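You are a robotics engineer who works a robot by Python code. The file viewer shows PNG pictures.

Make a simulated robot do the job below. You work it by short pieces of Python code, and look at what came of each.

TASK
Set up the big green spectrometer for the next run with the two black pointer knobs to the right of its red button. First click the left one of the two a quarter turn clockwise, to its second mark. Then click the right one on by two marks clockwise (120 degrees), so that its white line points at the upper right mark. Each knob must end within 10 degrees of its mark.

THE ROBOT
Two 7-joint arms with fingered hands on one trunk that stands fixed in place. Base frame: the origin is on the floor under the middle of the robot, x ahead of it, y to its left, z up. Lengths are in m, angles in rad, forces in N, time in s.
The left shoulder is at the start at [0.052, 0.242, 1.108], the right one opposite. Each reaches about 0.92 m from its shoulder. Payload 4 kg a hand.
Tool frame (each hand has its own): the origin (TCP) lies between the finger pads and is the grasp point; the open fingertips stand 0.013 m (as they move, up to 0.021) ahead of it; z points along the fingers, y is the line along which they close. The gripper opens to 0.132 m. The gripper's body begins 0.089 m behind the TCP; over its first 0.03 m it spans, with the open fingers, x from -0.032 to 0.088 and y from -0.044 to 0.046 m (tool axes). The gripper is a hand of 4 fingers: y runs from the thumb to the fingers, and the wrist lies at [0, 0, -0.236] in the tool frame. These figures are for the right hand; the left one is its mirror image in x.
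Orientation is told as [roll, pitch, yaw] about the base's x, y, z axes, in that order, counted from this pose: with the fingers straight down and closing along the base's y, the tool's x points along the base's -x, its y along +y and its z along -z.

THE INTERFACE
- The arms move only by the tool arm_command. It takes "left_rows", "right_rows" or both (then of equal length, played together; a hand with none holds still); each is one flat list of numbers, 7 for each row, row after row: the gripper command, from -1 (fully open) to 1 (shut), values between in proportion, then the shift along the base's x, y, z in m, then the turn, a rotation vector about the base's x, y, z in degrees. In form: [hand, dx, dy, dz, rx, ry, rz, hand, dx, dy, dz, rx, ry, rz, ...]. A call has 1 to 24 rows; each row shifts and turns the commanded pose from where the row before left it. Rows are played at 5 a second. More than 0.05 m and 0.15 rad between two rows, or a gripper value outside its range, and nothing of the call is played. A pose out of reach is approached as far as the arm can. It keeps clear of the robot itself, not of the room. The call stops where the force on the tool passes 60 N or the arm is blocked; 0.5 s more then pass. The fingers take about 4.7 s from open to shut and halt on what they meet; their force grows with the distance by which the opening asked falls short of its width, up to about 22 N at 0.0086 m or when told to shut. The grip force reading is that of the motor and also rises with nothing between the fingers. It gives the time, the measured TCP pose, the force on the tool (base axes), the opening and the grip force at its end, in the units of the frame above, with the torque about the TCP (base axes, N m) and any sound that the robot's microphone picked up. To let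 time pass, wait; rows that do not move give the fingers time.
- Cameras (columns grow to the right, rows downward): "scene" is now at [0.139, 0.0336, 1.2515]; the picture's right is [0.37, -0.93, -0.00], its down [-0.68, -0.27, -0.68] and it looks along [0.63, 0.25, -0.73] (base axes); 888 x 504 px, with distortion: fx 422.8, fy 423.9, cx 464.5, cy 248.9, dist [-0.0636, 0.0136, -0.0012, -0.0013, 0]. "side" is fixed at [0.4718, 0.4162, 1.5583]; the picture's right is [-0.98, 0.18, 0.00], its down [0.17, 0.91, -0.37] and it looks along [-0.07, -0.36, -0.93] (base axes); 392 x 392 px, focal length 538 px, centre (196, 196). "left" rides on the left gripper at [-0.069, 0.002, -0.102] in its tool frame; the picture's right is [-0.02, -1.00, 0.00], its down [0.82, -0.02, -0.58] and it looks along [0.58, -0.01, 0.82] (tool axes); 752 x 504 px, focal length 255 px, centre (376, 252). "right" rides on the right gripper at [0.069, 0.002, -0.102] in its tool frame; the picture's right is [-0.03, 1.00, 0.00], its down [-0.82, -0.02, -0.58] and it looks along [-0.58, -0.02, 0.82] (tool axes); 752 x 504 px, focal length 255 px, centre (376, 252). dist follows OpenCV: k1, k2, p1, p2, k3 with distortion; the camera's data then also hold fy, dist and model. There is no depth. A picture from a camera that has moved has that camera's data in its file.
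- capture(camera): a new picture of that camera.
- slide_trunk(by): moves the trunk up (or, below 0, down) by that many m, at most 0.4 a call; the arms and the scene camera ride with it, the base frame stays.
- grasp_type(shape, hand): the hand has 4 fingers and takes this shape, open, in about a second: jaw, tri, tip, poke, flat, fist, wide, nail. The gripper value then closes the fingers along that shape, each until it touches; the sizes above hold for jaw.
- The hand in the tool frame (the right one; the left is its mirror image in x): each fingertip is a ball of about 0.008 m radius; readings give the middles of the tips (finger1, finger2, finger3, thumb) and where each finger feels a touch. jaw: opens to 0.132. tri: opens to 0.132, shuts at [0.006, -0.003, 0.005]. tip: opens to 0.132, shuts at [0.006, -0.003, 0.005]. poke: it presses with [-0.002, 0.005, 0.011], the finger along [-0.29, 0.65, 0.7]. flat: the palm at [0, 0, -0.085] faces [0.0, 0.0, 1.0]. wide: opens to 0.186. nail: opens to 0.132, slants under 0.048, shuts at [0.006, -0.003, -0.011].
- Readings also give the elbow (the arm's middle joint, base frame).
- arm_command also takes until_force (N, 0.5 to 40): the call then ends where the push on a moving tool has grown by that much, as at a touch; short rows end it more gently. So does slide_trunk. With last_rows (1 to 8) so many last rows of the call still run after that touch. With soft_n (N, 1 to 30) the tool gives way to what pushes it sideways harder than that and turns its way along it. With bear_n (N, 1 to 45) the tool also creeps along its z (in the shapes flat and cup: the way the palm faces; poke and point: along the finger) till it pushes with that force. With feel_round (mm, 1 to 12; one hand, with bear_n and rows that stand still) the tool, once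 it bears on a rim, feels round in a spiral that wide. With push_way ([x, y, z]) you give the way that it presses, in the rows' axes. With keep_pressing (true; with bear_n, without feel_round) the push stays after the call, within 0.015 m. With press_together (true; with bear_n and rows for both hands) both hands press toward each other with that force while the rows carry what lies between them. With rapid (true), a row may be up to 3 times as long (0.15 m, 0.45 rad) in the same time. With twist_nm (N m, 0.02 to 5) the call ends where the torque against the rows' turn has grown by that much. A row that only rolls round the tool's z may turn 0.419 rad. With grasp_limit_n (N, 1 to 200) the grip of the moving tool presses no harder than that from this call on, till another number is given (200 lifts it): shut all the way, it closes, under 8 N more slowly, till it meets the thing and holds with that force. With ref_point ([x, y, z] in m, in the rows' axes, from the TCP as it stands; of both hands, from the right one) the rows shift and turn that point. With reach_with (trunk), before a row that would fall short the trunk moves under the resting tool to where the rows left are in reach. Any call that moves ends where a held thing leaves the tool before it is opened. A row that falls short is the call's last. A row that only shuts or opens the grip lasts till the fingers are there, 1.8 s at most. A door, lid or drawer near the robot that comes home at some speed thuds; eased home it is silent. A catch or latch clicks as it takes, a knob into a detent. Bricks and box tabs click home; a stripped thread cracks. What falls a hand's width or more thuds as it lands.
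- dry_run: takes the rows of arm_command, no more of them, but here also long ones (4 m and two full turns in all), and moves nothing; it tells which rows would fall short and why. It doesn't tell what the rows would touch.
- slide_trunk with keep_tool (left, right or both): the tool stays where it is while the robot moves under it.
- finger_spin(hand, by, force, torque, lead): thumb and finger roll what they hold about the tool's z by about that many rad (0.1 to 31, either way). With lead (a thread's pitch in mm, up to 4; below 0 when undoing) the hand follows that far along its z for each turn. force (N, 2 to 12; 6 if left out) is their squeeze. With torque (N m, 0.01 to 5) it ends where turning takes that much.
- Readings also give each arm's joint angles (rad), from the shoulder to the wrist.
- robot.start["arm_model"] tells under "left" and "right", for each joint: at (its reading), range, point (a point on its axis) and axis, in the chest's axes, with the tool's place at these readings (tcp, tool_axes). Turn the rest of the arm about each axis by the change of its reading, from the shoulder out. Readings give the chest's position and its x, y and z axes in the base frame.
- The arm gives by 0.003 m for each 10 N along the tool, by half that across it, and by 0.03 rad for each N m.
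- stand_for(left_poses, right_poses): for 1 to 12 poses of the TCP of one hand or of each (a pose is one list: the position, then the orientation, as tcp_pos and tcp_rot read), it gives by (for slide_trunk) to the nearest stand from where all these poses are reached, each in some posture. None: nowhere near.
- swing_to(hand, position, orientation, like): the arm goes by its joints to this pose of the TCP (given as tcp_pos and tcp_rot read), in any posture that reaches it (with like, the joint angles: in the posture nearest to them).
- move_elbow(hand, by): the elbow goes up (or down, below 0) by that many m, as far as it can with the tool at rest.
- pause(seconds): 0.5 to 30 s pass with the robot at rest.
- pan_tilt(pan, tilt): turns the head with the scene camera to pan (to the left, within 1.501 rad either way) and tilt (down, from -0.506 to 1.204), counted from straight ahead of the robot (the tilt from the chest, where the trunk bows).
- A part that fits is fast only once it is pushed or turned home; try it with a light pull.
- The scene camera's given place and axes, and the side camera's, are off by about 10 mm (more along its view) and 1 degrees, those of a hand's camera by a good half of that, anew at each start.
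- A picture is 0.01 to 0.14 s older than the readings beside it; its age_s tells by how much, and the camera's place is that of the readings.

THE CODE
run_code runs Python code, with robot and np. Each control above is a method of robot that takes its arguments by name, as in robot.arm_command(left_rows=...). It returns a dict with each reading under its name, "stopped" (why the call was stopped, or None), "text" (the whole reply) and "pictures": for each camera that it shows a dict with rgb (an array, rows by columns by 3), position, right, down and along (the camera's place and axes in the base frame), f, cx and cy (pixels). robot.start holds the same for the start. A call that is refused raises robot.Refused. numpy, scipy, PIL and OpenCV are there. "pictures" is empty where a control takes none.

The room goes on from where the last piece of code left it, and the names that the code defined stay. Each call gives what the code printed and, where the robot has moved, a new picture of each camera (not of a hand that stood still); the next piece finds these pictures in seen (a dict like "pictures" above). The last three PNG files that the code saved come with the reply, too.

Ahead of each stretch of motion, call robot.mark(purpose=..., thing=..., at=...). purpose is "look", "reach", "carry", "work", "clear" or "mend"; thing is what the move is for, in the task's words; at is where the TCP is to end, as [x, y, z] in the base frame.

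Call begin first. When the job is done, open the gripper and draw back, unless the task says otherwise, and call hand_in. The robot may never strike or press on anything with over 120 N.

Request:
begin()

```text
The code runs in /workdir/runs/start0.
t: 0.0
left_tcp_pos: [0.4098, 0.3791, 0.9489]
left_tcp_rot: [-0.001, 0.0, 0.0]
left_ft_force: [0.8, -0.1, -0.9]
left_ft_torque: [0.02, 0.02, -0.03]
left_gripper_width: 0.1317
left_grasp_force: 0.1
left_shape: jaw
left_fingertips: [[-0.0177, 0.0738, 0.0046], [0.018, 0.0739, 0.0058], [0.0178, -0.0736, 0.0048], [-0.0173, -0.0746, 0.0053]]
left_joint angles: [1.073, 1.215, -0.588, 2.107, 1.59, -2.011, 2.365]
left_elbow: [0.1779, 0.5676, 1.0432]
right_tcp_pos: [0.5425, 0.0324, 1.0207]
right_tcp_rot: [0.0, 0.003, 0.0]
right_ft_force: [-0.1, -0.2, 0.1]
right_ft_torque: [0.02, -0.02, -0.02]
right_gripper_width: 0.1315
right_grasp_force: 0.1
right_shape: jaw
right_fingertips: [[0.0173, 0.074, 0.0046], [-0.0185, 0.0739, 0.0047], [-0.018, -0.0737, 0.0048], [0.0183, -0.0741, 0.0049]]
right_joint angles: [1.702, 0.051, -1.114, 1.281, 1.44, -2.011, -0.368]
right_elbow: [0.4053, -0.2332, 1.1244]
trunk travel left (down, up): [-0.335, 0.42]
chest position: [0.0313, -0.0004, 1.1092]
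chest axes: [[0.9924, 0.0, -0.1228], [0.0, 1.0, -0.0001], [0.1228, 0.0001, 0.9924]]
head pan, tilt: [0.382, 0.82]
at 0 s; pictures: scene, right, left, side
```

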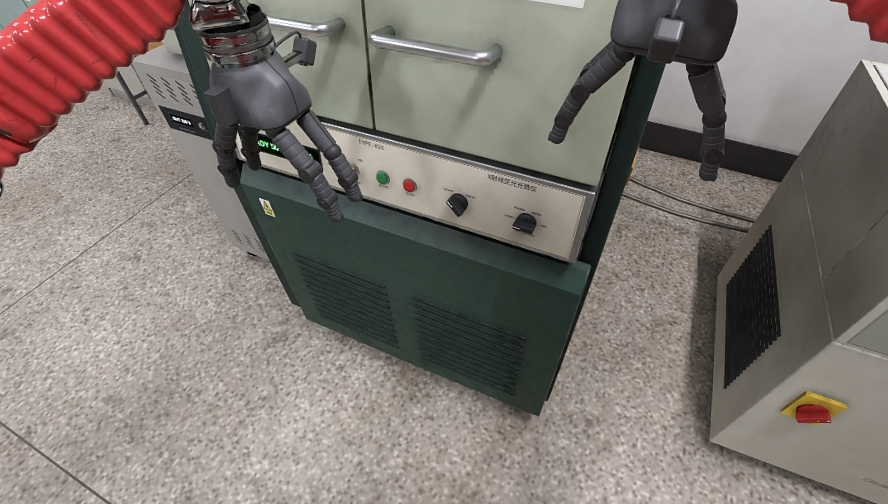

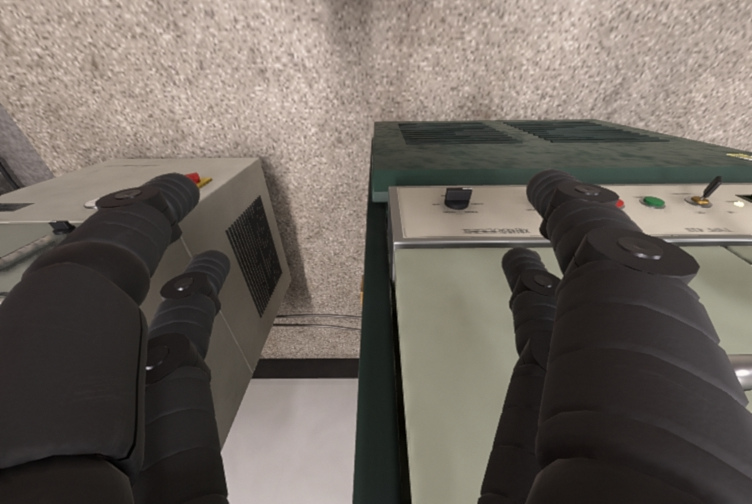

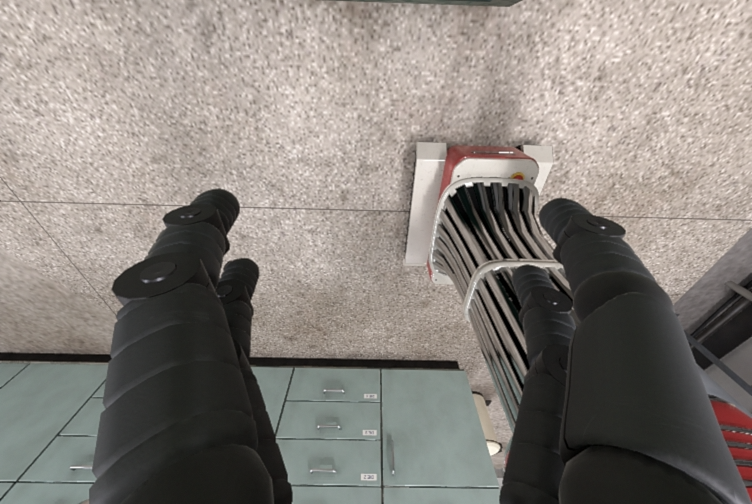

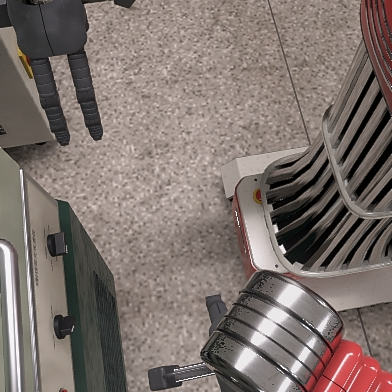

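```python
from PIL import Image
import cv2, json
P=robot.start['pictures']
for k,v in P.items():
    print(k,{a:(b if a!='rgb' else b.shape) for a,b in v.items()})
print(robot.start['arm_model'])
def crop(p,box,s,name):
    im=Image.fromarray(p['rgb']).crop(box); im=im.resize((im.width*s,im.height*s),Image.LANCZOS); im.save(name)
crop(P['scene'],(420,160,570,260),7,'a.png')
crop(P['right'],(400,160,550,260),7,'b.png')
crop(P['side'],(10,200,110,392),6,'c.png')
```

```text
scene {'position': array([0.139 , 0.0336, 1.2515]), 'right': array([ 3.732e-01, -9.277e-01, -3.000e-04]), 'down': array([-0.6794, -0.2731, -0.6811]), 'along': array([ 0.6318,  0.2544, -0.7322]), 'f': 422.8, 'cx': 464.5, 'cy': 248.9, 'fy': 423.9, 'dist': array([-0.0636,  0.0136, -0.0012, -0.0013,  0.    ]), 'model': 'radial', 'age_s': 0.113, 'rgb': (504, 888, 3)}
right {'position': array([0.4747, 0.0342, 1.1235]), 'right': array([0.0253, 0.9997, 0.0011]), 'down': array([ 0.8172, -0.0213,  0.5759]), 'along': array([ 0.5758, -0.0136, -0.8175]), 'f': 255.0, 'cx': 376.0, 'cy': 252.0, 'age_s': 0.133, 'rgb': (504, 752, 3)}
left {'position': array([0.4784, 0.381 , 1.0514]), 'right': array([ 2.370e-02, -9.997e-01, -5.000e-04]), 'down': array([-0.8152, -0.0196,  0.5787]), 'along': array([-0.5786, -0.0133, -0.8155]), 'f': 255.0, 'cx': 376.0, 'cy': 252.0, 'age_s': 0.125, 'rgb': (504, 752, 3)}
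side {'position': array([0.4718, 0.4162, 1.5583]), 'right': array([-0.9838,  0.179 ,  0.    ]), 'down': array([ 0.1664,  0.9146, -0.3685]), 'along': array([-0.066 , -0.3625, -0.9296]), 'f': 538.5, 'cx': 196.0, 'cy': 196.0, 'age_s': 0.123, 'rgb': (392, 392, 3)}
{'left': {'at': [1.0739, 1.21405, -0.5887, 2.10731, 1.58999, -2.01132, 2.36475], 'range': [[-1.15192, 2.96706], [-0.40143, 2.56563], [-2.56563, 2.56563], [0.03491, 2.51327], [-2.86234, 2.86234], [-2.00713, 2.00713], [-3.00197, 3.00197]], 'point': [[0.0188, 0.1704, 0.0014], [0.0188, 0.2423, 0.0014], [0.0514, 0.3417, -0.0162], [0.1537, 0.5677, -0.0424], [0.2355, 0.522, 0.0131], [0.3634, 0.3787, 0.1243], [0.3702, 0.3787, 0.0697]], 'axis': [[0.0, -1.0, -0.0001], [0.4758, -0.0001, 0.8795], [-0.3072, -0.937, 0.1662], [0.4212, -0.2905, -0.8592], [-0.5764, 0.6457, -0.5009], [-0.7082, -0.7005, -0.0881], [-0.123, -0.0004, 0.9924]], 'slides': [False, False, False, False, False, False, False], 'tcp': [0.3925, 0.3788, -0.1102], 'tool_axes': [[-0.9924, 0.0007, -0.123], [0.0007, 1.0, 0.0005], [0.123, 0.0004, -0.9924]]}, 'right': {'at': [1.70152, 0.05131, -1.11422, 1.28055, 1.43972, -2.01062, -0.36896], 'range': [[-1.15192, 2.96706], [-0.40143, 2.56563], [-2.56563, 2.56563], [0.03491, 2.51327], [-2.86234, 2.86234], [-2.00713, 2.00713], [-3.00197, 3.00197]], 'point': [[0.0188, -0.1705, 0.0014], [0.0188, -0.2425, 0.0014], [0.1238, -0.2479, 0.0153], [0.3685, -0.233, 0.0614], [0.4262, -0.1542, 0.1096], [0.4865, 0.0331, 0.2122], [0.4932, 0.0331, 0.1576]], 'axis': [[0.0, -1.0, -0.0001], [0.1312, 0.0001, -0.9914], [0.99, -0.0513, 0.1311], [-0.1402, -0.4404, 0.8868], [0.2716, 0.8442, 0.4622], [0.9257, -0.3606, 0.1146], [0.1227, -0.0005, -0.9924]], 'slides': [False, False, False, False, False, False, False], 'tcp': [0.5155, 0.033, -0.0224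], 'tool_axes': [[-0.9924, 0.0, -0.1227], [0.0001, 1.0, -0.0005], [0.1227, -0.0005, -0.9924]]}}
at 0 s; pictures: a.png, b.png, c.png
```

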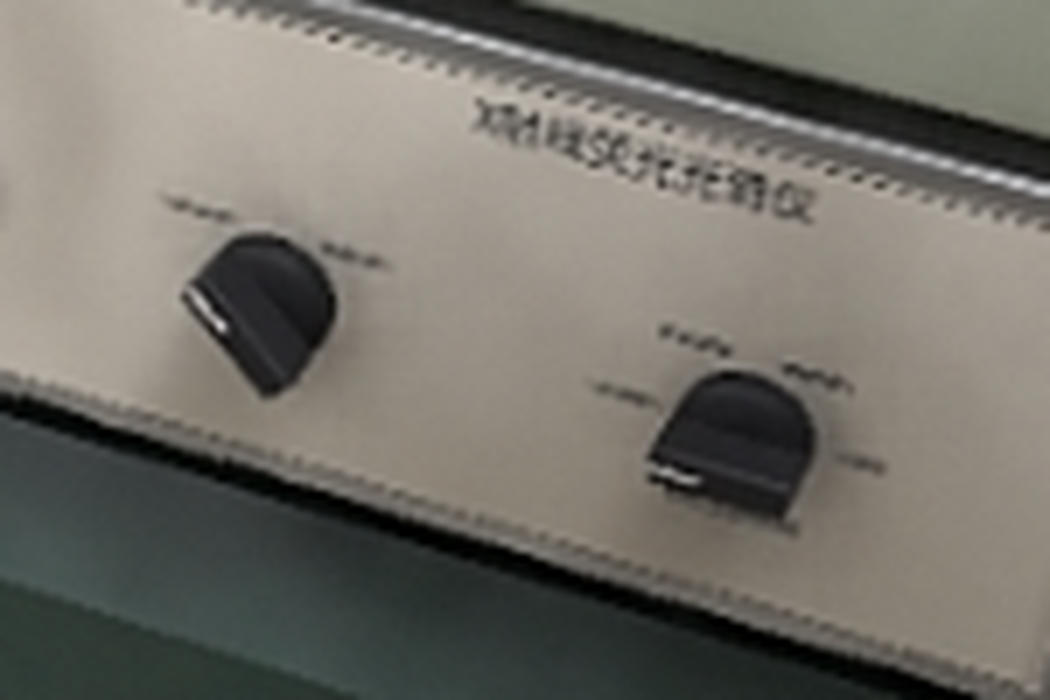

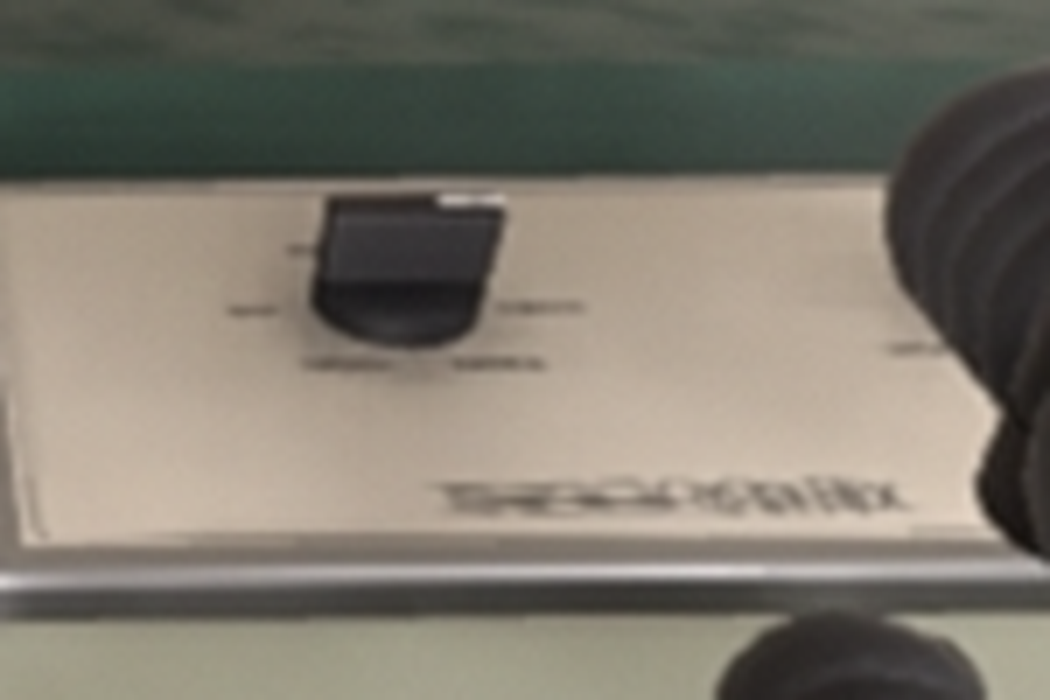

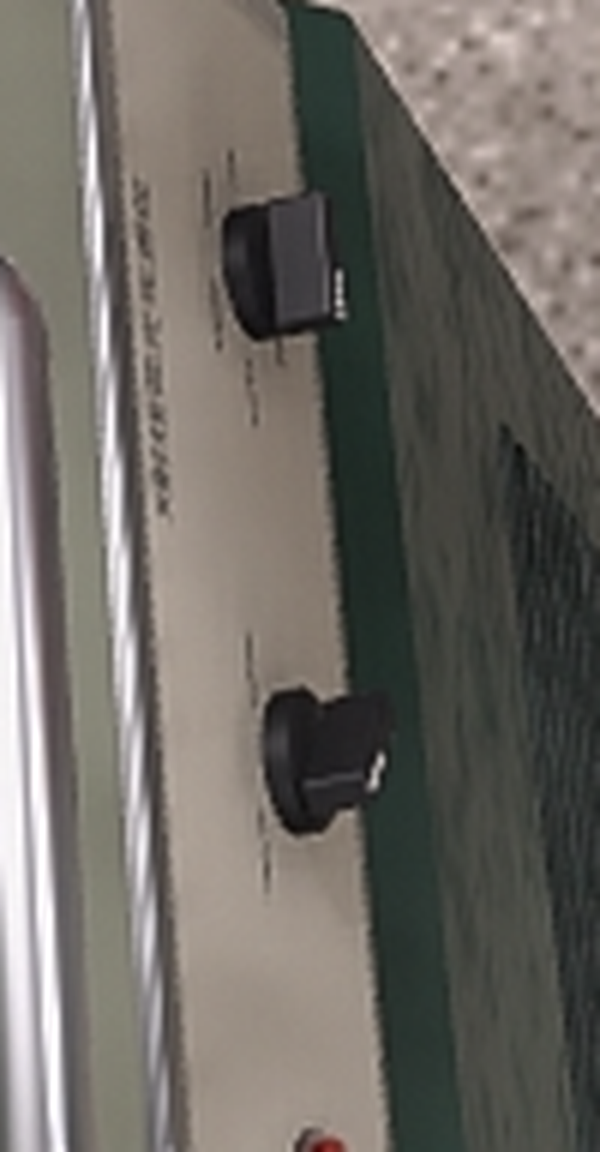

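```python
def ray(p,u,v):
    K=np.array([[p['f'],0,p['cx']],[0,p.get('fy',p['f']),p['cy']],[0,0,1]])
    d=np.array(p.get('dist',np.zeros(5)),float)
    x,y=cv2.undistortPoints(np.array([[[u,v]]],float),K,d)[0,0]
    r=x*p['right']+y*p['down']+p['along']
    return np.array(p['position']),r/np.linalg.norm(r)
def proj(p,X):
    K=np.array([[p['f'],0,p['cx']],[0,p.get('fy',p['f']),p['cy']],[0,0,1]])
    d=np.array(p.get('dist',np.zeros(5)),float)
    X=np.atleast_2d(X)-p['position']
    Xc=np.stack([X@p['right'],X@p['down'],X@p['along']],1)
    return cv2.projectPoints(Xc,np.zeros(3),np.zeros(3),K,d)[0][:,0]
def tri(rs):
    A=np.zeros((3,3));b=np.zeros(3)
    for o,d in rs:
        M=np.eye(3)-np.outer(d,d);A+=M;b+=M@o
    X=np.linalg.solve(A,b)
    return X.round(4),[round(float(np.linalg.norm(np.cross(X-o,d))),4) for o,d in rs]
S=lambda u,v:ray(P['scene'],420+u/7,160+v/7)
R_=lambda u,v:ray(P['right'],400+u/7,160+v/7)
D=lambda u,v:ray(P['side'],10+u/6,200+v/6)
print('R outer',tri([S(650,468),R_(503,201),D(341,320)]))
print('R inner',tri([S(700,482),R_(438,200),D(339,270)]))
print('L outer',tri([S(188,290),D(372,790)]))
print('L inner',tri([S(226,333),D(381,755)]))
print('X text',tri([S(485,115),R_(895,493),D(163,510)]))
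print('text end',tri([S(812,207),R_(440,497),D(140,182)]))
print('mark R 0 outer',tri([S(590,385),R_(585,307),D(256,425)]))
print('mark R 3 outer',tri([S(887,468),R_(228,311),D(231,150)]))
print('mark R 1 outer',tri([S(660,328),R_(545,365),D(220,350)]))
print('mark R 2 outer',tri([S(852,388),R_(303,364),D(206,168)]))
print('mark L 1 outer',tri([S(390,267),R_(888,350),D(249,632)]))
print('red',tri([ray(P['scene'],409.5,186),ray(P['side'],64,391),ray(P['right'],618,203)]))
crop(P['scene'],(230,100,620,300),3,'a.png')
crop(P['right'],(360,100,752,300),3,'b.png')
crop(P['side'],(0,0,392,392),3,'c.png')
```

```text
R outer (array([0.6215, 0.1597, 0.7727]), [0.0155, 0.0112, 0.007])
R inner (array([0.6208, 0.1469, 0.7728]), [0.0149, 0.0108, 0.0067])
L outer (array([0.6334, 0.2753, 0.775 ]), [0.0101, 0.0101])
L inner (array([0.6326, 0.2654, 0.7648]), [0.0104, 0.0104])
X text (array([0.653 , 0.2164, 0.8375]), [0.0173, 0.0119, 0.0077])
text end (array([0.655 , 0.1367, 0.8312]), [0.0147, 0.0102, 0.0061])
mark R 0 outer (array([0.6457, 0.1823, 0.7707]), [0.0155, 0.0109, 0.0068])
mark R 3 outer (array([0.6471, 0.108 , 0.7666]), [0.0146, 0.0105, 0.0061])
mark R 1 outer (array([0.6486, 0.1677, 0.791 ]), [0.0158, 0.0108, 0.0068])
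mark R 2 outer (array([0.6492, 0.1197, 0.787 ]), [0.0145, 0.0104, 0.0058])
mark L 1 outer (array([0.6474, 0.2365, 0.7903]), [0.0172, 0.0115, 0.0079])
red (array([0.638 , 0.3552, 0.7927]), [0.0172, 0.0076, 0.0129])
at 0 s; pictures: a.png, b.png, c.png
```

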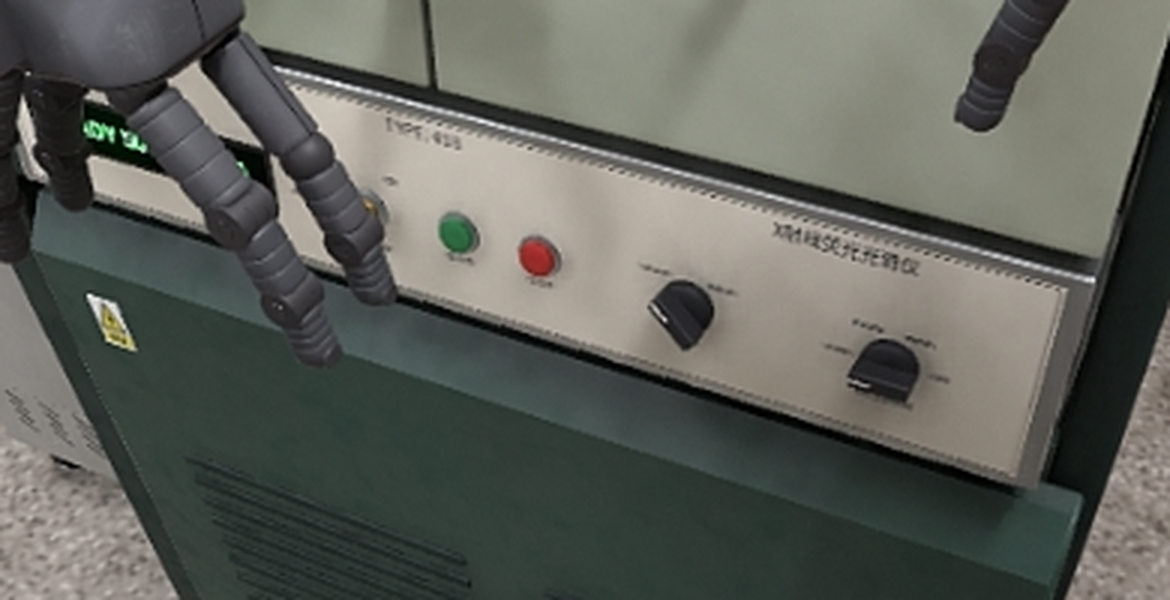

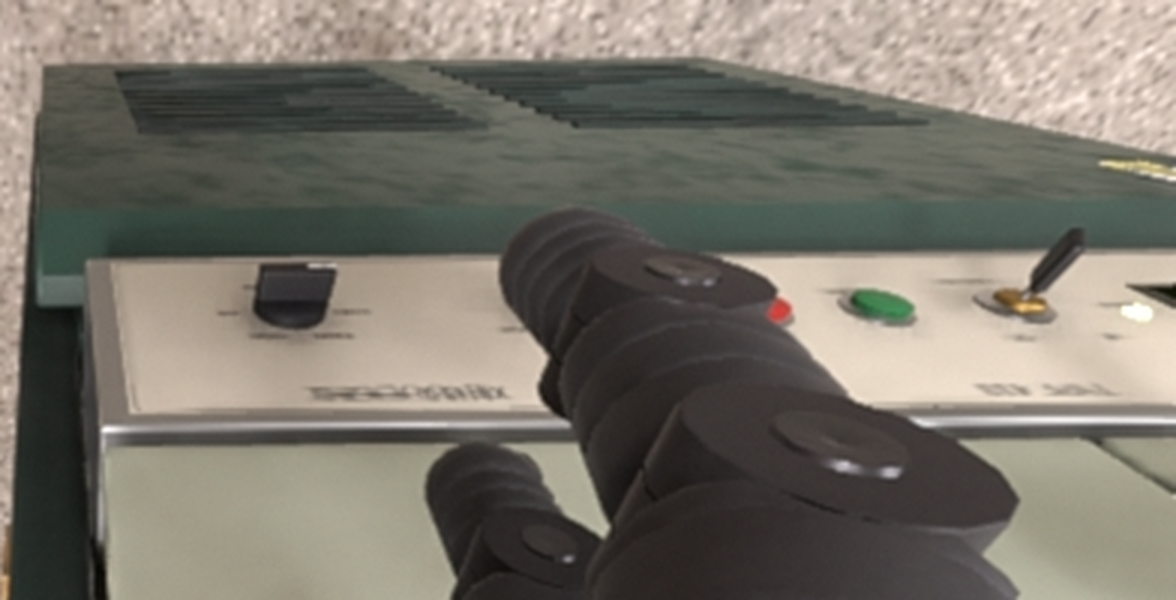

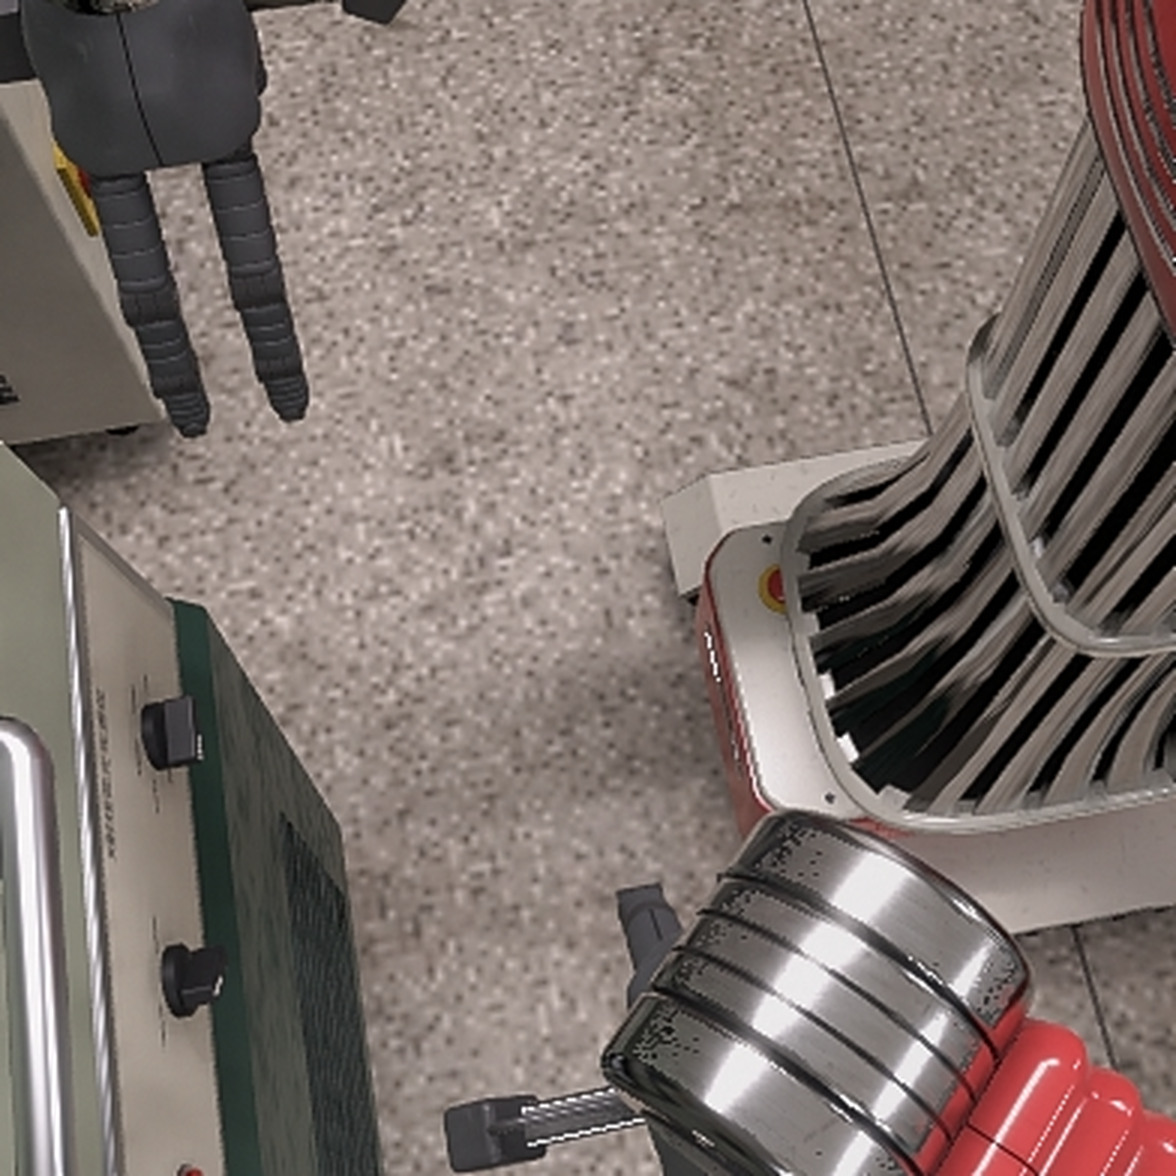

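```python
from scipy.spatial.transform import Rotation as Rot
from PIL import ImageDraw
R0=np.diag([-1.,1,-1])
def Rtool(rpy): return Rot.from_euler('xyz',rpy).as_matrix()@R0
def rpy_of(R): return Rot.from_matrix(R@R0.T).as_euler('xyz')
st=robot.start
print([k for k in st])
def tips(r,h): return np.array(r[h+'_tcp_pos'])+np.array(r[h+'_fingertips'])@Rtool(r[h+'_tcp_rot']).T
TL,TR=tips(st,'left'),tips(st,'right')
def over(p,box,s,name,X=None,rad=None,grid=False):
    im=Image.fromarray(p['rgb']).crop(box); im=im.resize((im.width*s,im.height*s),Image.BICUBIC)
    a=np.array(im).astype(float)/255; im=Image.fromarray((a**0.7*255).astype(np.uint8))
    d=ImageDraw.Draw(im)
    if X is not None:
        X=np.atleast_2d(X)
        for x,(u,v) in zip(X,proj(p,X)):
            u=(u-box[0])*s;v=(v-box[1])*s
            r=3 if rad is None else rad*p['f']/((x-p['position'])@p['along'])*s
            if r>0: d.ellipse([u-r,v-r,u+r,v+r],outline=(0,255,0))
    im.save(name)
over(P['scene'],(200,130,380,240),6,'a.png',TL,0.008)
over(P['scene'],(530,90,740,200),5,'b.png',TR,0.008)
over(P['side'],(30,90,130,170),8,'c.png',TR,0.008)
print(proj(P['scene'],TL),proj(P['scene'],TR),proj(P['side'],TR),proj(P['side'],TL))
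```

```text
['stopped', 'text', 't', 'left_tcp_pos', 'left_tcp_rot', 'left_ft_force', 'left_ft_torque', 'left_gripper_width', 'left_grasp_force', 'left_shape', 'left_fingertips', 'left_joint angles', 'left_elbow', 'right_tcp_pos', 'right_tcp_rot', 'right_ft_force', 'right_ft_torque', 'right_gripper_width', 'right_grasp_force', 'right_shape', 'right_fingertips', 'right_joint angles', 'right_elbow', 'trunk travel left (down, up)', 'chest position', 'chest axes', 'head pan, tilt', 'pictures', 'arm_model']
[[237.1377796  166.73728432]
 [216.39891512 184.43856393]
 [318.55193123 214.68976696]
 [337.60019146 195.69613506]] [[538.48475756 130.73489444]
 [546.98375401 114.60898964]
 [687.83617007 144.59469004]
 [687.36242354 164.34515348]] [[101.10985586 130.37213327]
 [ 69.70298629 135.38295838]
 [ 58.88022204  30.80094189]
 [ 88.18436154  26.25208689]] [[244.18538899 438.58165497]
 [277.44828704 431.93925565]
 [247.28298824 293.66766922]
 [217.00452361 298.37973879]]
at 0 s; pictures: a.png, b.png, c.png
```

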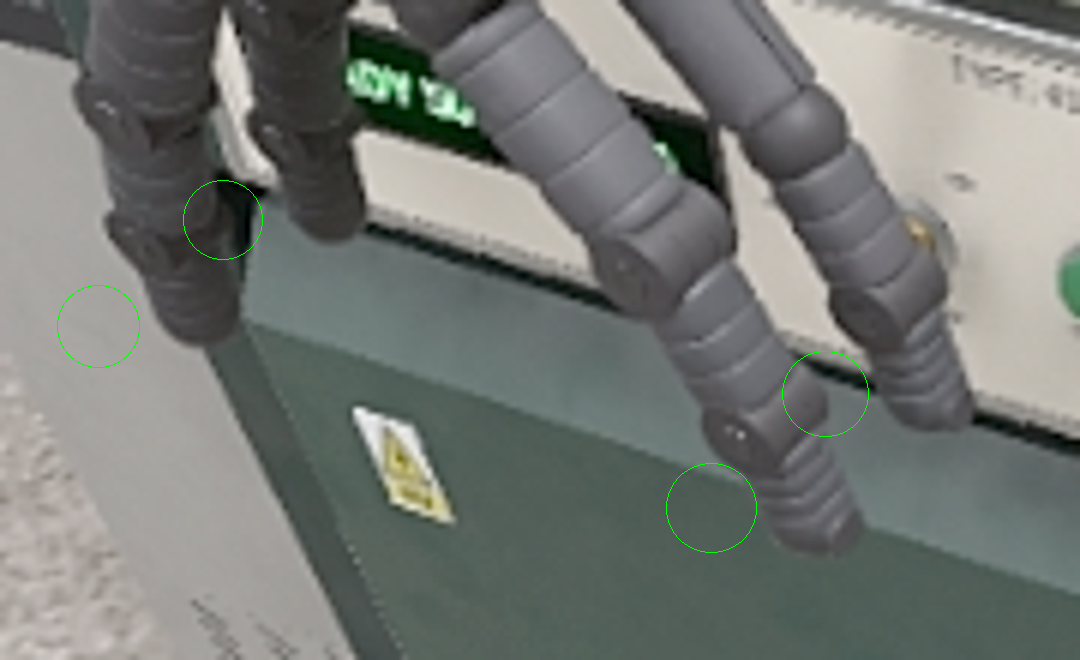

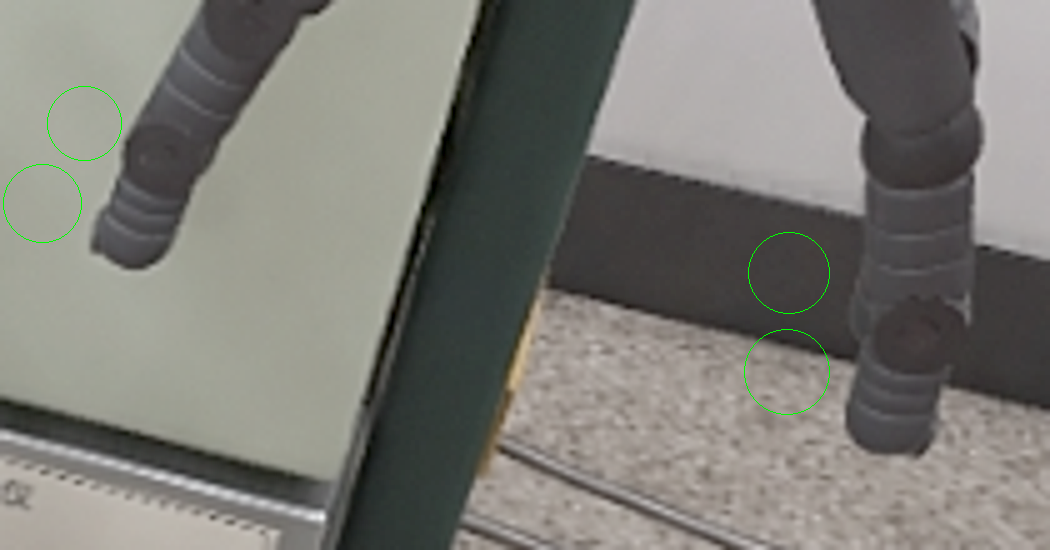

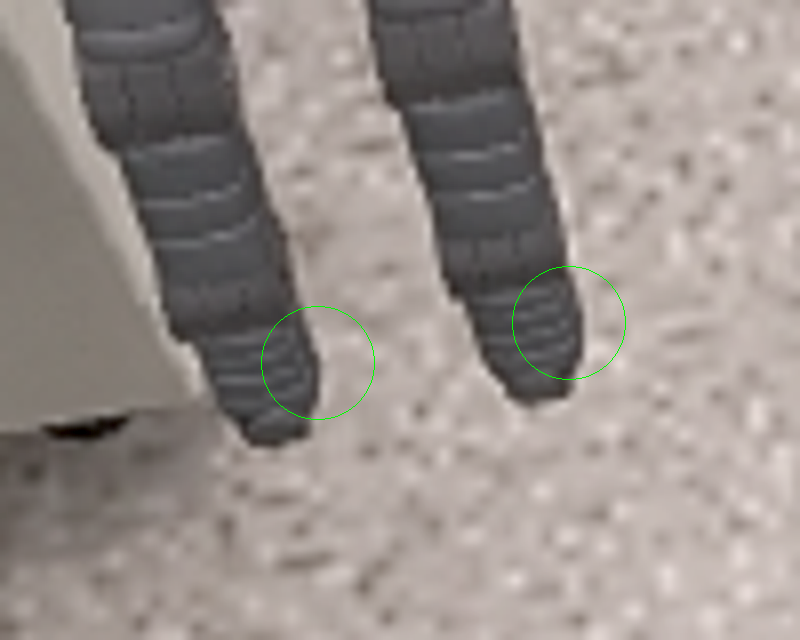

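```python
over(P['left'],(150,160,630,320),3,'a.png',TL,0.008)
over(P['right'],(130,150,610,310),3,'b.png',TR,0.008)
print(proj(P['left'],TL),proj(P['right'],TR))
```

```text
[[215.32175627 203.73275296]
 [238.84587297 263.99508124]
 [511.36312246 270.1641864 ]
 [538.01376134 211.0850025 ]] [[537.43170792 203.34824275]
 [514.37787187 265.13142546]
 [240.74333468 269.89440188]
 [213.82593021 208.74266012]]
at 0 s; pictures: a.png, b.png
```

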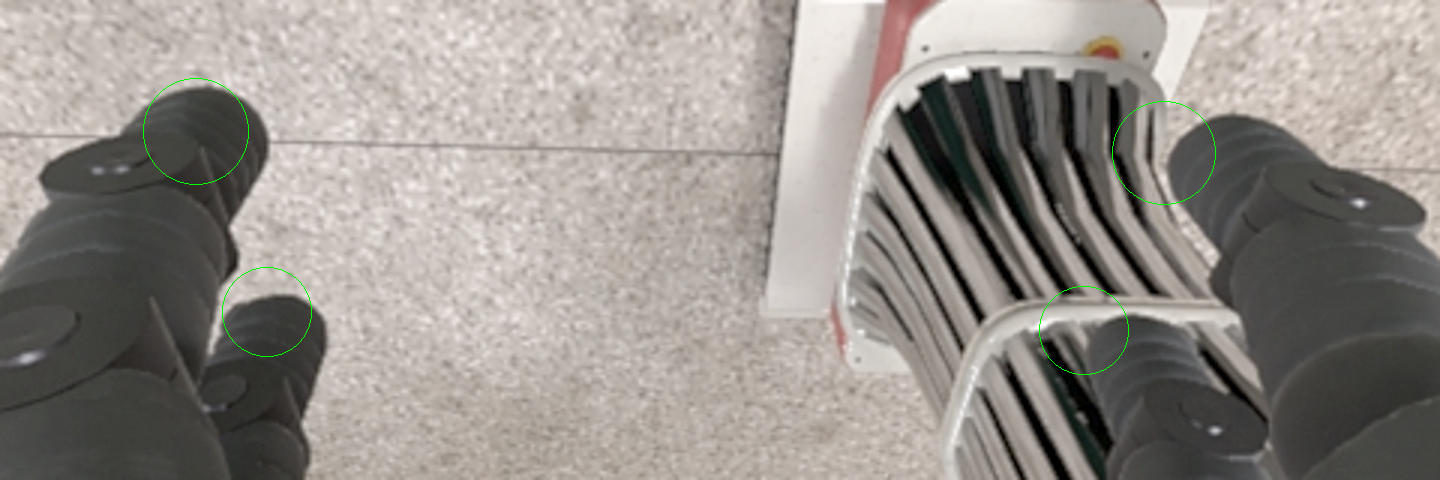

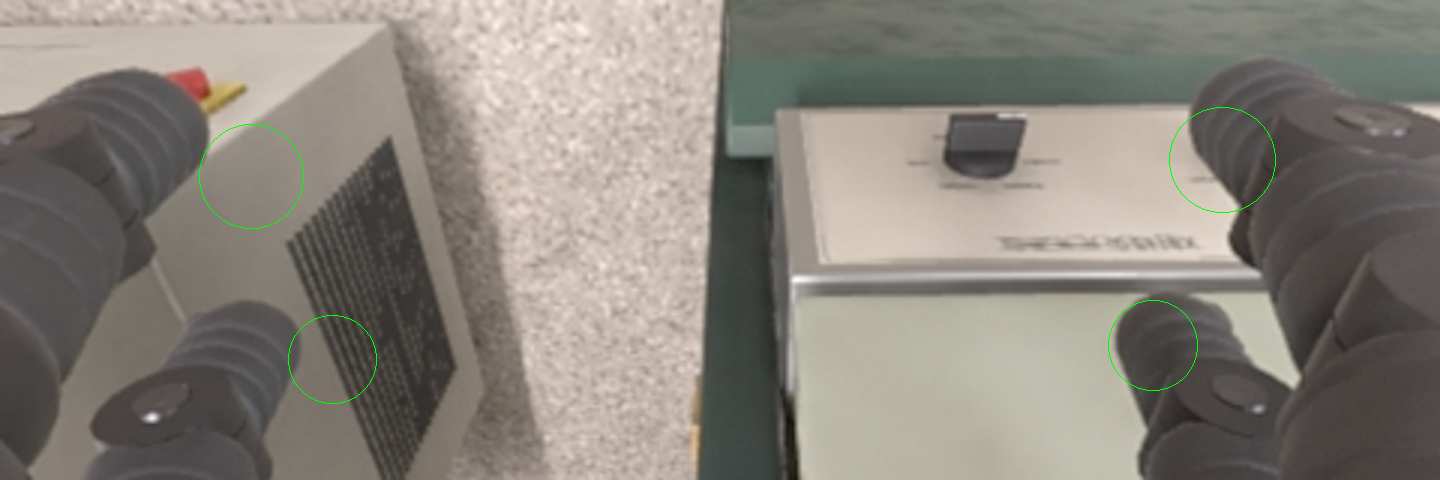

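```python
from scipy.optimize import least_squares
def adj(p,e):
    Rm=np.stack([p['right'],p['down'],p['along']],1)
    q=dict(p); q['position']=np.array(p['position'])+Rm@e[:3]
    Rn=Rm@Rot.from_rotvec(e[3:6]).as_matrix()
    q['right'],q['down'],q['along']=Rn.T
    return q
s_=lambda u,v:(420+u/7,160+v/7); r_=lambda u,v:(400+u/7,160+v/7); d_=lambda u,v:(10+u/6,200+v/6)
s3=lambda u,v:(230+u/3,100+v/3); r3=lambda u,v:(360+u/3,100+v/3); d3=lambda u,v:(u/3,v/3)
known=[('scene',TL[0],(253.7,163.8)),('scene',TL[1],(232.5,180.3)),('scene',TL[2],(335.8,215.3)),('scene',TL[3],(355,195)),
('scene',TR[0],(557,136)),('scene',TR[3],(708,172.6)),('side',TR[0],(96.3,133.8)),('side',TR[1],(63.1,139)),('side',TL[3],(213.5,301.7)),
('right',TR[0],(546.7,189.3)),('right',TR[1],(517.3,263.3)),('right',TR[2],(214,266)),('right',TR[3],(178.3,192.7)),
('left',TL[0],(219.3,207.3)),('left',TL[1],(243.3,273.3)),('left',TL[2],(528.3,280)),('left',TL[3],(559.3,216.7))]
F={'Ro':dict(scene=s_(650,468),right=r_(503,201),side=d_(341,320)),
'Ri':dict(scene=s_(700,482),right=r_(438,200),side=d_(339,270)),
'Lo':dict(scene=s_(188,290),side=d_(372,790)),'Li':dict(scene=s_(226,333),side=d_(381,755)),
'X':dict(scene=s_(485,115),right=r_(895,493),side=d_(163,510)),
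'R0':dict(scene=s_(590,385),right=r_(585,307),side=d_(256,425)),
'R3':dict(scene=s_(887,468),right=r_(228,311),side=d_(231,150)),
'R1':dict(scene=s_(660,328),right=r_(545,365),side=d_(220,350)),
'R2':dict(scene=s_(852,388),right=r_(303,364),side=d_(206,168)),
'L1':dict(scene=s_(390,267),right=r_(888,350),side=d_(249,632)),
'L0':dict(scene=s_(162,200),side=d_(268,895)),
'green':dict(scene=s3(457,233),right=r3(882,302)),
'type':dict(scene=s3(424,135),right=r3(1043,388)),
'TRc':dict(scene=s3(1095,279),right=r3(104,431),side=d3(64,510)),
'BRc':dict(scene=s3(1037,490),right=r3(86,260),side=d3(170,600)),
'ledge':dict(scene=s3(1050,588),right=r3(38,212),side=d3(205,607)),
'floor':dict(scene=(539,415),right=r3(43,66)),
}
cams=['scene','side','right','left']; names=list(F)
X0=np.array([tri([ray(P[c],*uv) for c,uv in F[n].items()])[0] for n in names])
def res(x):
    E=x[:24].reshape(4,6);X=x[24:].reshape(-1,3);Q={c:adj(P[c],E[i]) for i,c in enumerate(cams)};r=[]
    for i,c in enumerate(cams):
        k=1 if i<2 else .6
        r+=list(E[i]/np.array([.008,.008,.014,.014,.014,.014])/k)
    for c,Xk,uv in known: r+=list((proj(Q[c],Xk)[0]-uv)/(1.5 if c in('scene','side') else 3))
    for n,Xn in zip(names,X):
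        for c,uv in F[n].items(): r+=list((proj(Q[c],Xn)[0]-uv)/0.7)
    g=dict(zip(names,X))
    r+=[(g['R0'][2]-g['R3'][2])/.001,(g['R1'][2]-g['R2'][2])/.001,(g['L0'][2]-g['L1'][2])/.001,(g['X'][2]-g['type'][2])/.003]
    return np.array(r)
o=least_squares(res,np.r_[np.zeros(24),X0.ravel()],loss='soft_l1')
E=o.x[:24].reshape(4,6);print(E.round(4),o.cost)
G=dict(zip(names,o.x[24:].reshape(-1,3)))
C=np.linalg.inv(o.jac.T@o.jac);sd=np.sqrt(np.diag(C))[24:].reshape(-1,3)
for n,s in zip(names,sd): print(n,G[n].round(4),s.round(4))
```

```text
[[-0.012  -0.0017  0.0011  0.0027 -0.0115 -0.0249]
 [ 0.003  -0.003   0.0059  0.0003  0.0029  0.0091]
 [ 0.0054  0.0031  0.0142  0.0016  0.     -0.0059]
 [-0.0052 -0.0034  0.0062  0.002  -0.0016 -0.0014]] 11.54941336218105
Ro [0.6156 0.1648 0.7833] [0.0022 0.0012 0.0033]
Ri [0.6148 0.1522 0.7842] [0.0022 0.0012 0.0033]
Lo [0.6177 0.2813 0.794 ] [0.0023 0.0015 0.0035]
Li [0.6169 0.2717 0.7843] [0.0023 0.0015 0.0036]
X [0.6468 0.2204 0.8438] [0.002  0.0012 0.0027]
R0 [0.6389 0.1867 0.7813] [0.0023 0.0013 0.0033]
R3 [0.6387 0.1149 0.7815] [0.0024 0.0013 0.0034]
R1 [0.6415 0.1726 0.8015] [0.0022 0.0012 0.0031]
R2 [0.6405 0.1262 0.8014] [0.0022 0.0012 0.0031]
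L1 [0.6419 0.2402 0.7966] [0.0022 0.0014 0.0032]
L0 [0.6428 0.3003 0.7965] [0.0024 0.0016 0.0033]
green [0.6373 0.418  0.7856] [0.0033 0.0035 0.0043]
type [0.6493 0.439  0.8428] [0.0031 0.0032 0.0033]
TRc [0.6507 0.0573 0.8623] [0.0022 0.0011 0.0028]
BRc [0.632  0.0546 0.7285] [0.0031 0.0016 0.0048]
ledge [0.6283 0.0303 0.6555] [0.0035 0.0021 0.0062]
floor [0.6249 0.0281 0.1283] [0.0078 0.0045 0.0232]
at 0 s; pictures: none, as the robot has not moved
```

```python
tilt=np.radians(8)
ax=np.array([np.cos(tilt),0,-np.sin(tilt)])   # into the panel
def Rk(deg,ax_=None):
    z=ax if ax_ is None else ax_
    y=np.cross([0,0,1.],z);y/=np.linalg.norm(y);x=np.cross(y,z)
    return Rot.from_rotvec(z*np.radians(deg)).as_matrix()@np.stack([x,y,z],1)
print(Rk(0))
KL=np.array([0.617,0.269,0.784]);KR=np.array([0.615,0.148,0.784])
def row(g,p0,R0_,p1,R1): return [g,*(p1-p0),*np.degrees(Rot.from_matrix(R1@R0_.T).as_rotvec())]
p0=np.array(st['left_tcp_pos']);Rs=Rtool(st['left_tcp_rot'])
for off in (0,180):
    W=[(p0,Rs),(KL-0.08*ax,Rk(-45+off)),(KL,Rk(-45+off)),(KL,Rk(45+off)),(KL-.04*ax,Rk(45+off)),(KR-.04*ax,Rk(-90+off)),(KR,Rk(-90+off)),(KR,Rk(30+off)),(KR-.1*ax,Rk(30+off))]
    rows=sum([row(-0.3,*a,*b) for a,b in zip(W[:-1],W[1:])],[])
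    try: print(off,robot.dry_run(left_rows=[float(v) for v in rows])['text'])
    except Exception as e: print(e)
```

```text
[[-0.1391731   0.          0.99026807]
 [ 0.          1.          0.        ]
 [-0.99026807  0.         -0.1391731 ]]
0 left hand would fall short: row 5, 6, 7 (row 5: the arm would meet the robot's body; short by 0.015 m and 0.279 rad; another posture of the arm reaches the last pose; with reach_with the robot looks for a place from which the rows are in reach)
left fingertips at the last pose, as now bent (base frame): [[0.527, 0.203, 0.851], [0.523, 0.221, 0.82], [0.513, 0.093, 0.747], [0.517, 0.075, 0.777]]
180 every row is in reach
left fingertips at the last pose, as now bent (base frame): [[0.512, 0.093, 0.747], [0.517, 0.075, 0.777], [0.527, 0.203, 0.851], [0.523, 0.221, 0.82]]
at 0 s; pictures: scene, side
```

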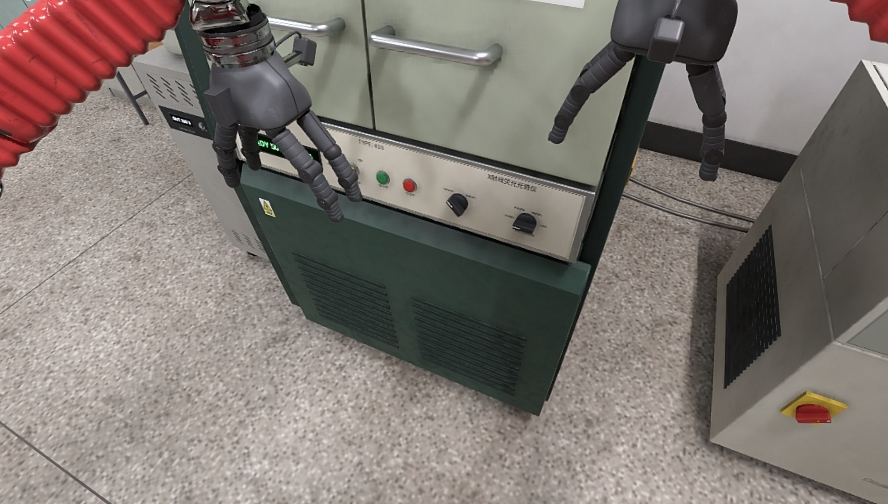

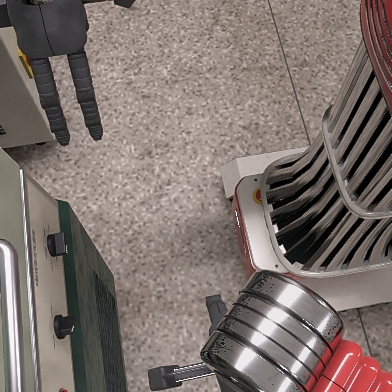

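```python
def fk(q,h='left',r=st):
    m=st['arm_model'][h];T=np.eye(4);pts=[]
    for i in range(7):
        a=np.array(m['axis'][i]);a=a/np.linalg.norm(a);p=np.array(m['point'][i])
        pts.append(T[:3,:3]@p+T[:3,3])
        Ri=Rot.from_rotvec(a*(q[i]-m['at'][i])).as_matrix();Ti=np.eye(4);Ti[:3,:3]=Ri;Ti[:3,3]=p-Ri@p;T=T@Ti
    Cm=np.array(r['chest axes']).T;c=np.array(r['chest position'])
    return c+Cm@(T[:3,:3]@m['tcp']+T[:3,3]),Cm@T[:3,:3]@np.array(m['tool_axes']).T,c+np.array(pts)@Cm.T
print(fk(st['left_joint angles'])[:2])
def ik(p,R,q0,h='left',lim=True):
    rg=np.array(st['arm_model'][h]['range'])
    if not lim: rg[6]=[-9,9]
    def f(q):
        a,B,_=fk(q,h);return np.r_[(a-p)*100,Rot.from_matrix(B@R.T).as_rotvec()*30,(q-q0)*np.array([1,1,1,1,.5,.5,.3])*.3]
    o=least_squares(f,np.clip(q0,rg[:,0]+1e-4,rg[:,1]-1e-4),bounds=(rg[:,0],rg[:,1]));return o.x,np.linalg.norm(o.fun[:6])
def interp(a,b,t): return a[0]+(b[0]-a[0])*t,Rot.from_rotvec(Rot.from_matrix(b[1]@a[1].T).as_rotvec()*t).as_matrix()@a[1]
for o1,o2 in((0,0),(0,180),(180,180)):
    W=[(p0,Rs),(KL-0.08*ax,Rk(-45+o1)),(KL,Rk(-45+o1)),(KL,Rk(45+o1)),(KL-.04*ax,Rk(45+o1)),(KR-.04*ax,Rk(-90+o2)),(KR,Rk(-90+o2)),(KR,Rk(30+o2)),(KR-.1*ax,Rk(30+o2))]
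    q=np.array(st['left_joint angles']);print(o1,o2)
    for a,b in zip(W[:-1],W[1:]):
        for t in np.linspace(0,1,9)[1:]: q,e=ik(*interp(a,b,t),q,lim=False)
        print(q.round(2),round(e,3),fk(q)[2][3].round(2))
    rows=sum([row(-0.3,*a,*b) for a,b in zip(W[:-1],W[1:])],[])
    print(robot.dry_run(left_rows=[float(v) for v in rows])['text'])
```

```text
(array([0.40721683, 0.37877049, 0.95155942]), array([[-9.99962147e-01, -6.85171140e-04,  8.19995881e-05],
       [-7.53620786e-04,  1.00000008e+00,  3.22237012e-04],
       [-8.25178941e-05,  3.31511668e-04, -9.99962210e-01]]))
0 0
[ 0.43  1.03 -1.06  2.15 -0.79 -1.03  4.08] 0.001 [0.13 0.53 0.92]
[ 0.55  0.89 -1.02  1.91 -0.71 -0.88  4.04] 0.0 [0.17 0.5  0.9 ]
[ 0.59  0.91 -1.07  1.91 -0.71 -0.9   2.5 ] 0.0 [0.17 0.5  0.9 ]
[ 0.53  0.97 -1.09  2.03 -0.74 -0.97  2.51] 0.0 [0.15 0.52 0.91]
[ 0.51  0.64 -1.08  2.   -0.76 -1.11  4.61] 0.0 [0.18 0.43 0.84]
[ 0.57  0.6  -1.06  1.88 -0.73 -1.04  4.62] 0.0 [0.2  0.42 0.84]
[ 0.62  0.62 -1.13  1.88 -0.71 -1.07  2.57] 0.0 [0.21 0.42 0.85]
[ 0.49  0.72 -1.19  2.17 -0.82 -1.26  2.54] 0.0 [0.16 0.45 0.85]
left hand would fall short: row 5, 6, 7 (row 5: the arm would meet the robot's body; short by 0.015 m and 0.279 rad; another posture of the arm reaches the last pose; with reach_with the robot looks for a place from which the rows are in reach)
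left fingertips at the last pose, as now bent (base frame): [[0.527, 0.203, 0.851], [0.523, 0.221, 0.82], [0.513, 0.093, 0.747], [0.517, 0.075, 0.777]]
0 180
[ 0.43  1.03 -1.06  2.15 -0.79 -1.03  4.08] 0.001 [0.13 0.53 0.92]
[ 0.55  0.89 -1.02  1.91 -0.71 -0.88  4.04] 0.0 [0.17 0.5  0.9 ]
[ 0.59  0.91 -1.07  1.91 -0.71 -0.9   2.5 ] 0.0 [0.17 0.5  0.9 ]
[ 0.53  0.97 -1.09  2.03 -0.74 -0.97  2.51] 0.0 [0.15 0.52 0.91]
[ 0.58  0.67 -1.16  2.   -0.75 -1.16  1.52] 0.0 [0.19 0.44 0.85]
[ 0.63  0.62 -1.14  1.88 -0.71 -1.08  1.53] 0.0 [0.21 0.43 0.85]
[ 0.68  0.64 -1.21  1.88 -0.7  -1.11 -0.52] 0.0 [0.22 0.43 0.86]
[ 0.56  0.74 -1.27  2.17 -0.81 -1.3  -0.56] 0.0 [0.18 0.46 0.86]
every row is in reach
left fingertips at the last pose, as now bent (base frame): [[0.512, 0.093, 0.747], [0.517, 0.075, 0.777], [0.527, 0.203, 0.851], [0.523, 0.221, 0.82]]
180 180
[ 0.91  1.08 -1.63  2.15 -0.76 -1.21  1.15] 0.001 [0.19 0.54 0.97]
[ 0.98  0.97 -1.58  1.91 -0.68 -1.06  1.17] 0.0 [0.22 0.52 0.96]
[ 1.01  0.97 -1.61  1.91 -0.68 -1.07 -0.39] 0.0 [0.22 0.52 0.96]
[ 0.98  1.03 -1.64  2.03 -0.71 -1.15 -0.4 ] 0.0 [0.21 0.53 0.97]
[ 0.92  0.72 -1.57  2.   -0.66 -1.34  1.74] 0.0 [0.25 0.45 0.91]
[ 0.95  0.68 -1.55  1.88 -0.62 -1.25  1.77] 0.0 [0.27 0.44 0.91]
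[ 1.    0.68 -1.61  1.88 -0.6  -1.28 -0.29] 0.0 [0.28 0.44 0.92]
[ 0.91  0.76 -1.68  2.17 -0.71 -1.49 -0.36] 0.0 [0.24 0.46 0.91]
every row is in reach
left fingertips at the last pose, as now bent (base frame): [[0.512, 0.093, 0.747], [0.517, 0.075, 0.777], [0.527, 0.203, 0.851], [0.523, 0.221, 0.82]]
at 0 s; pictures: scene, side
```

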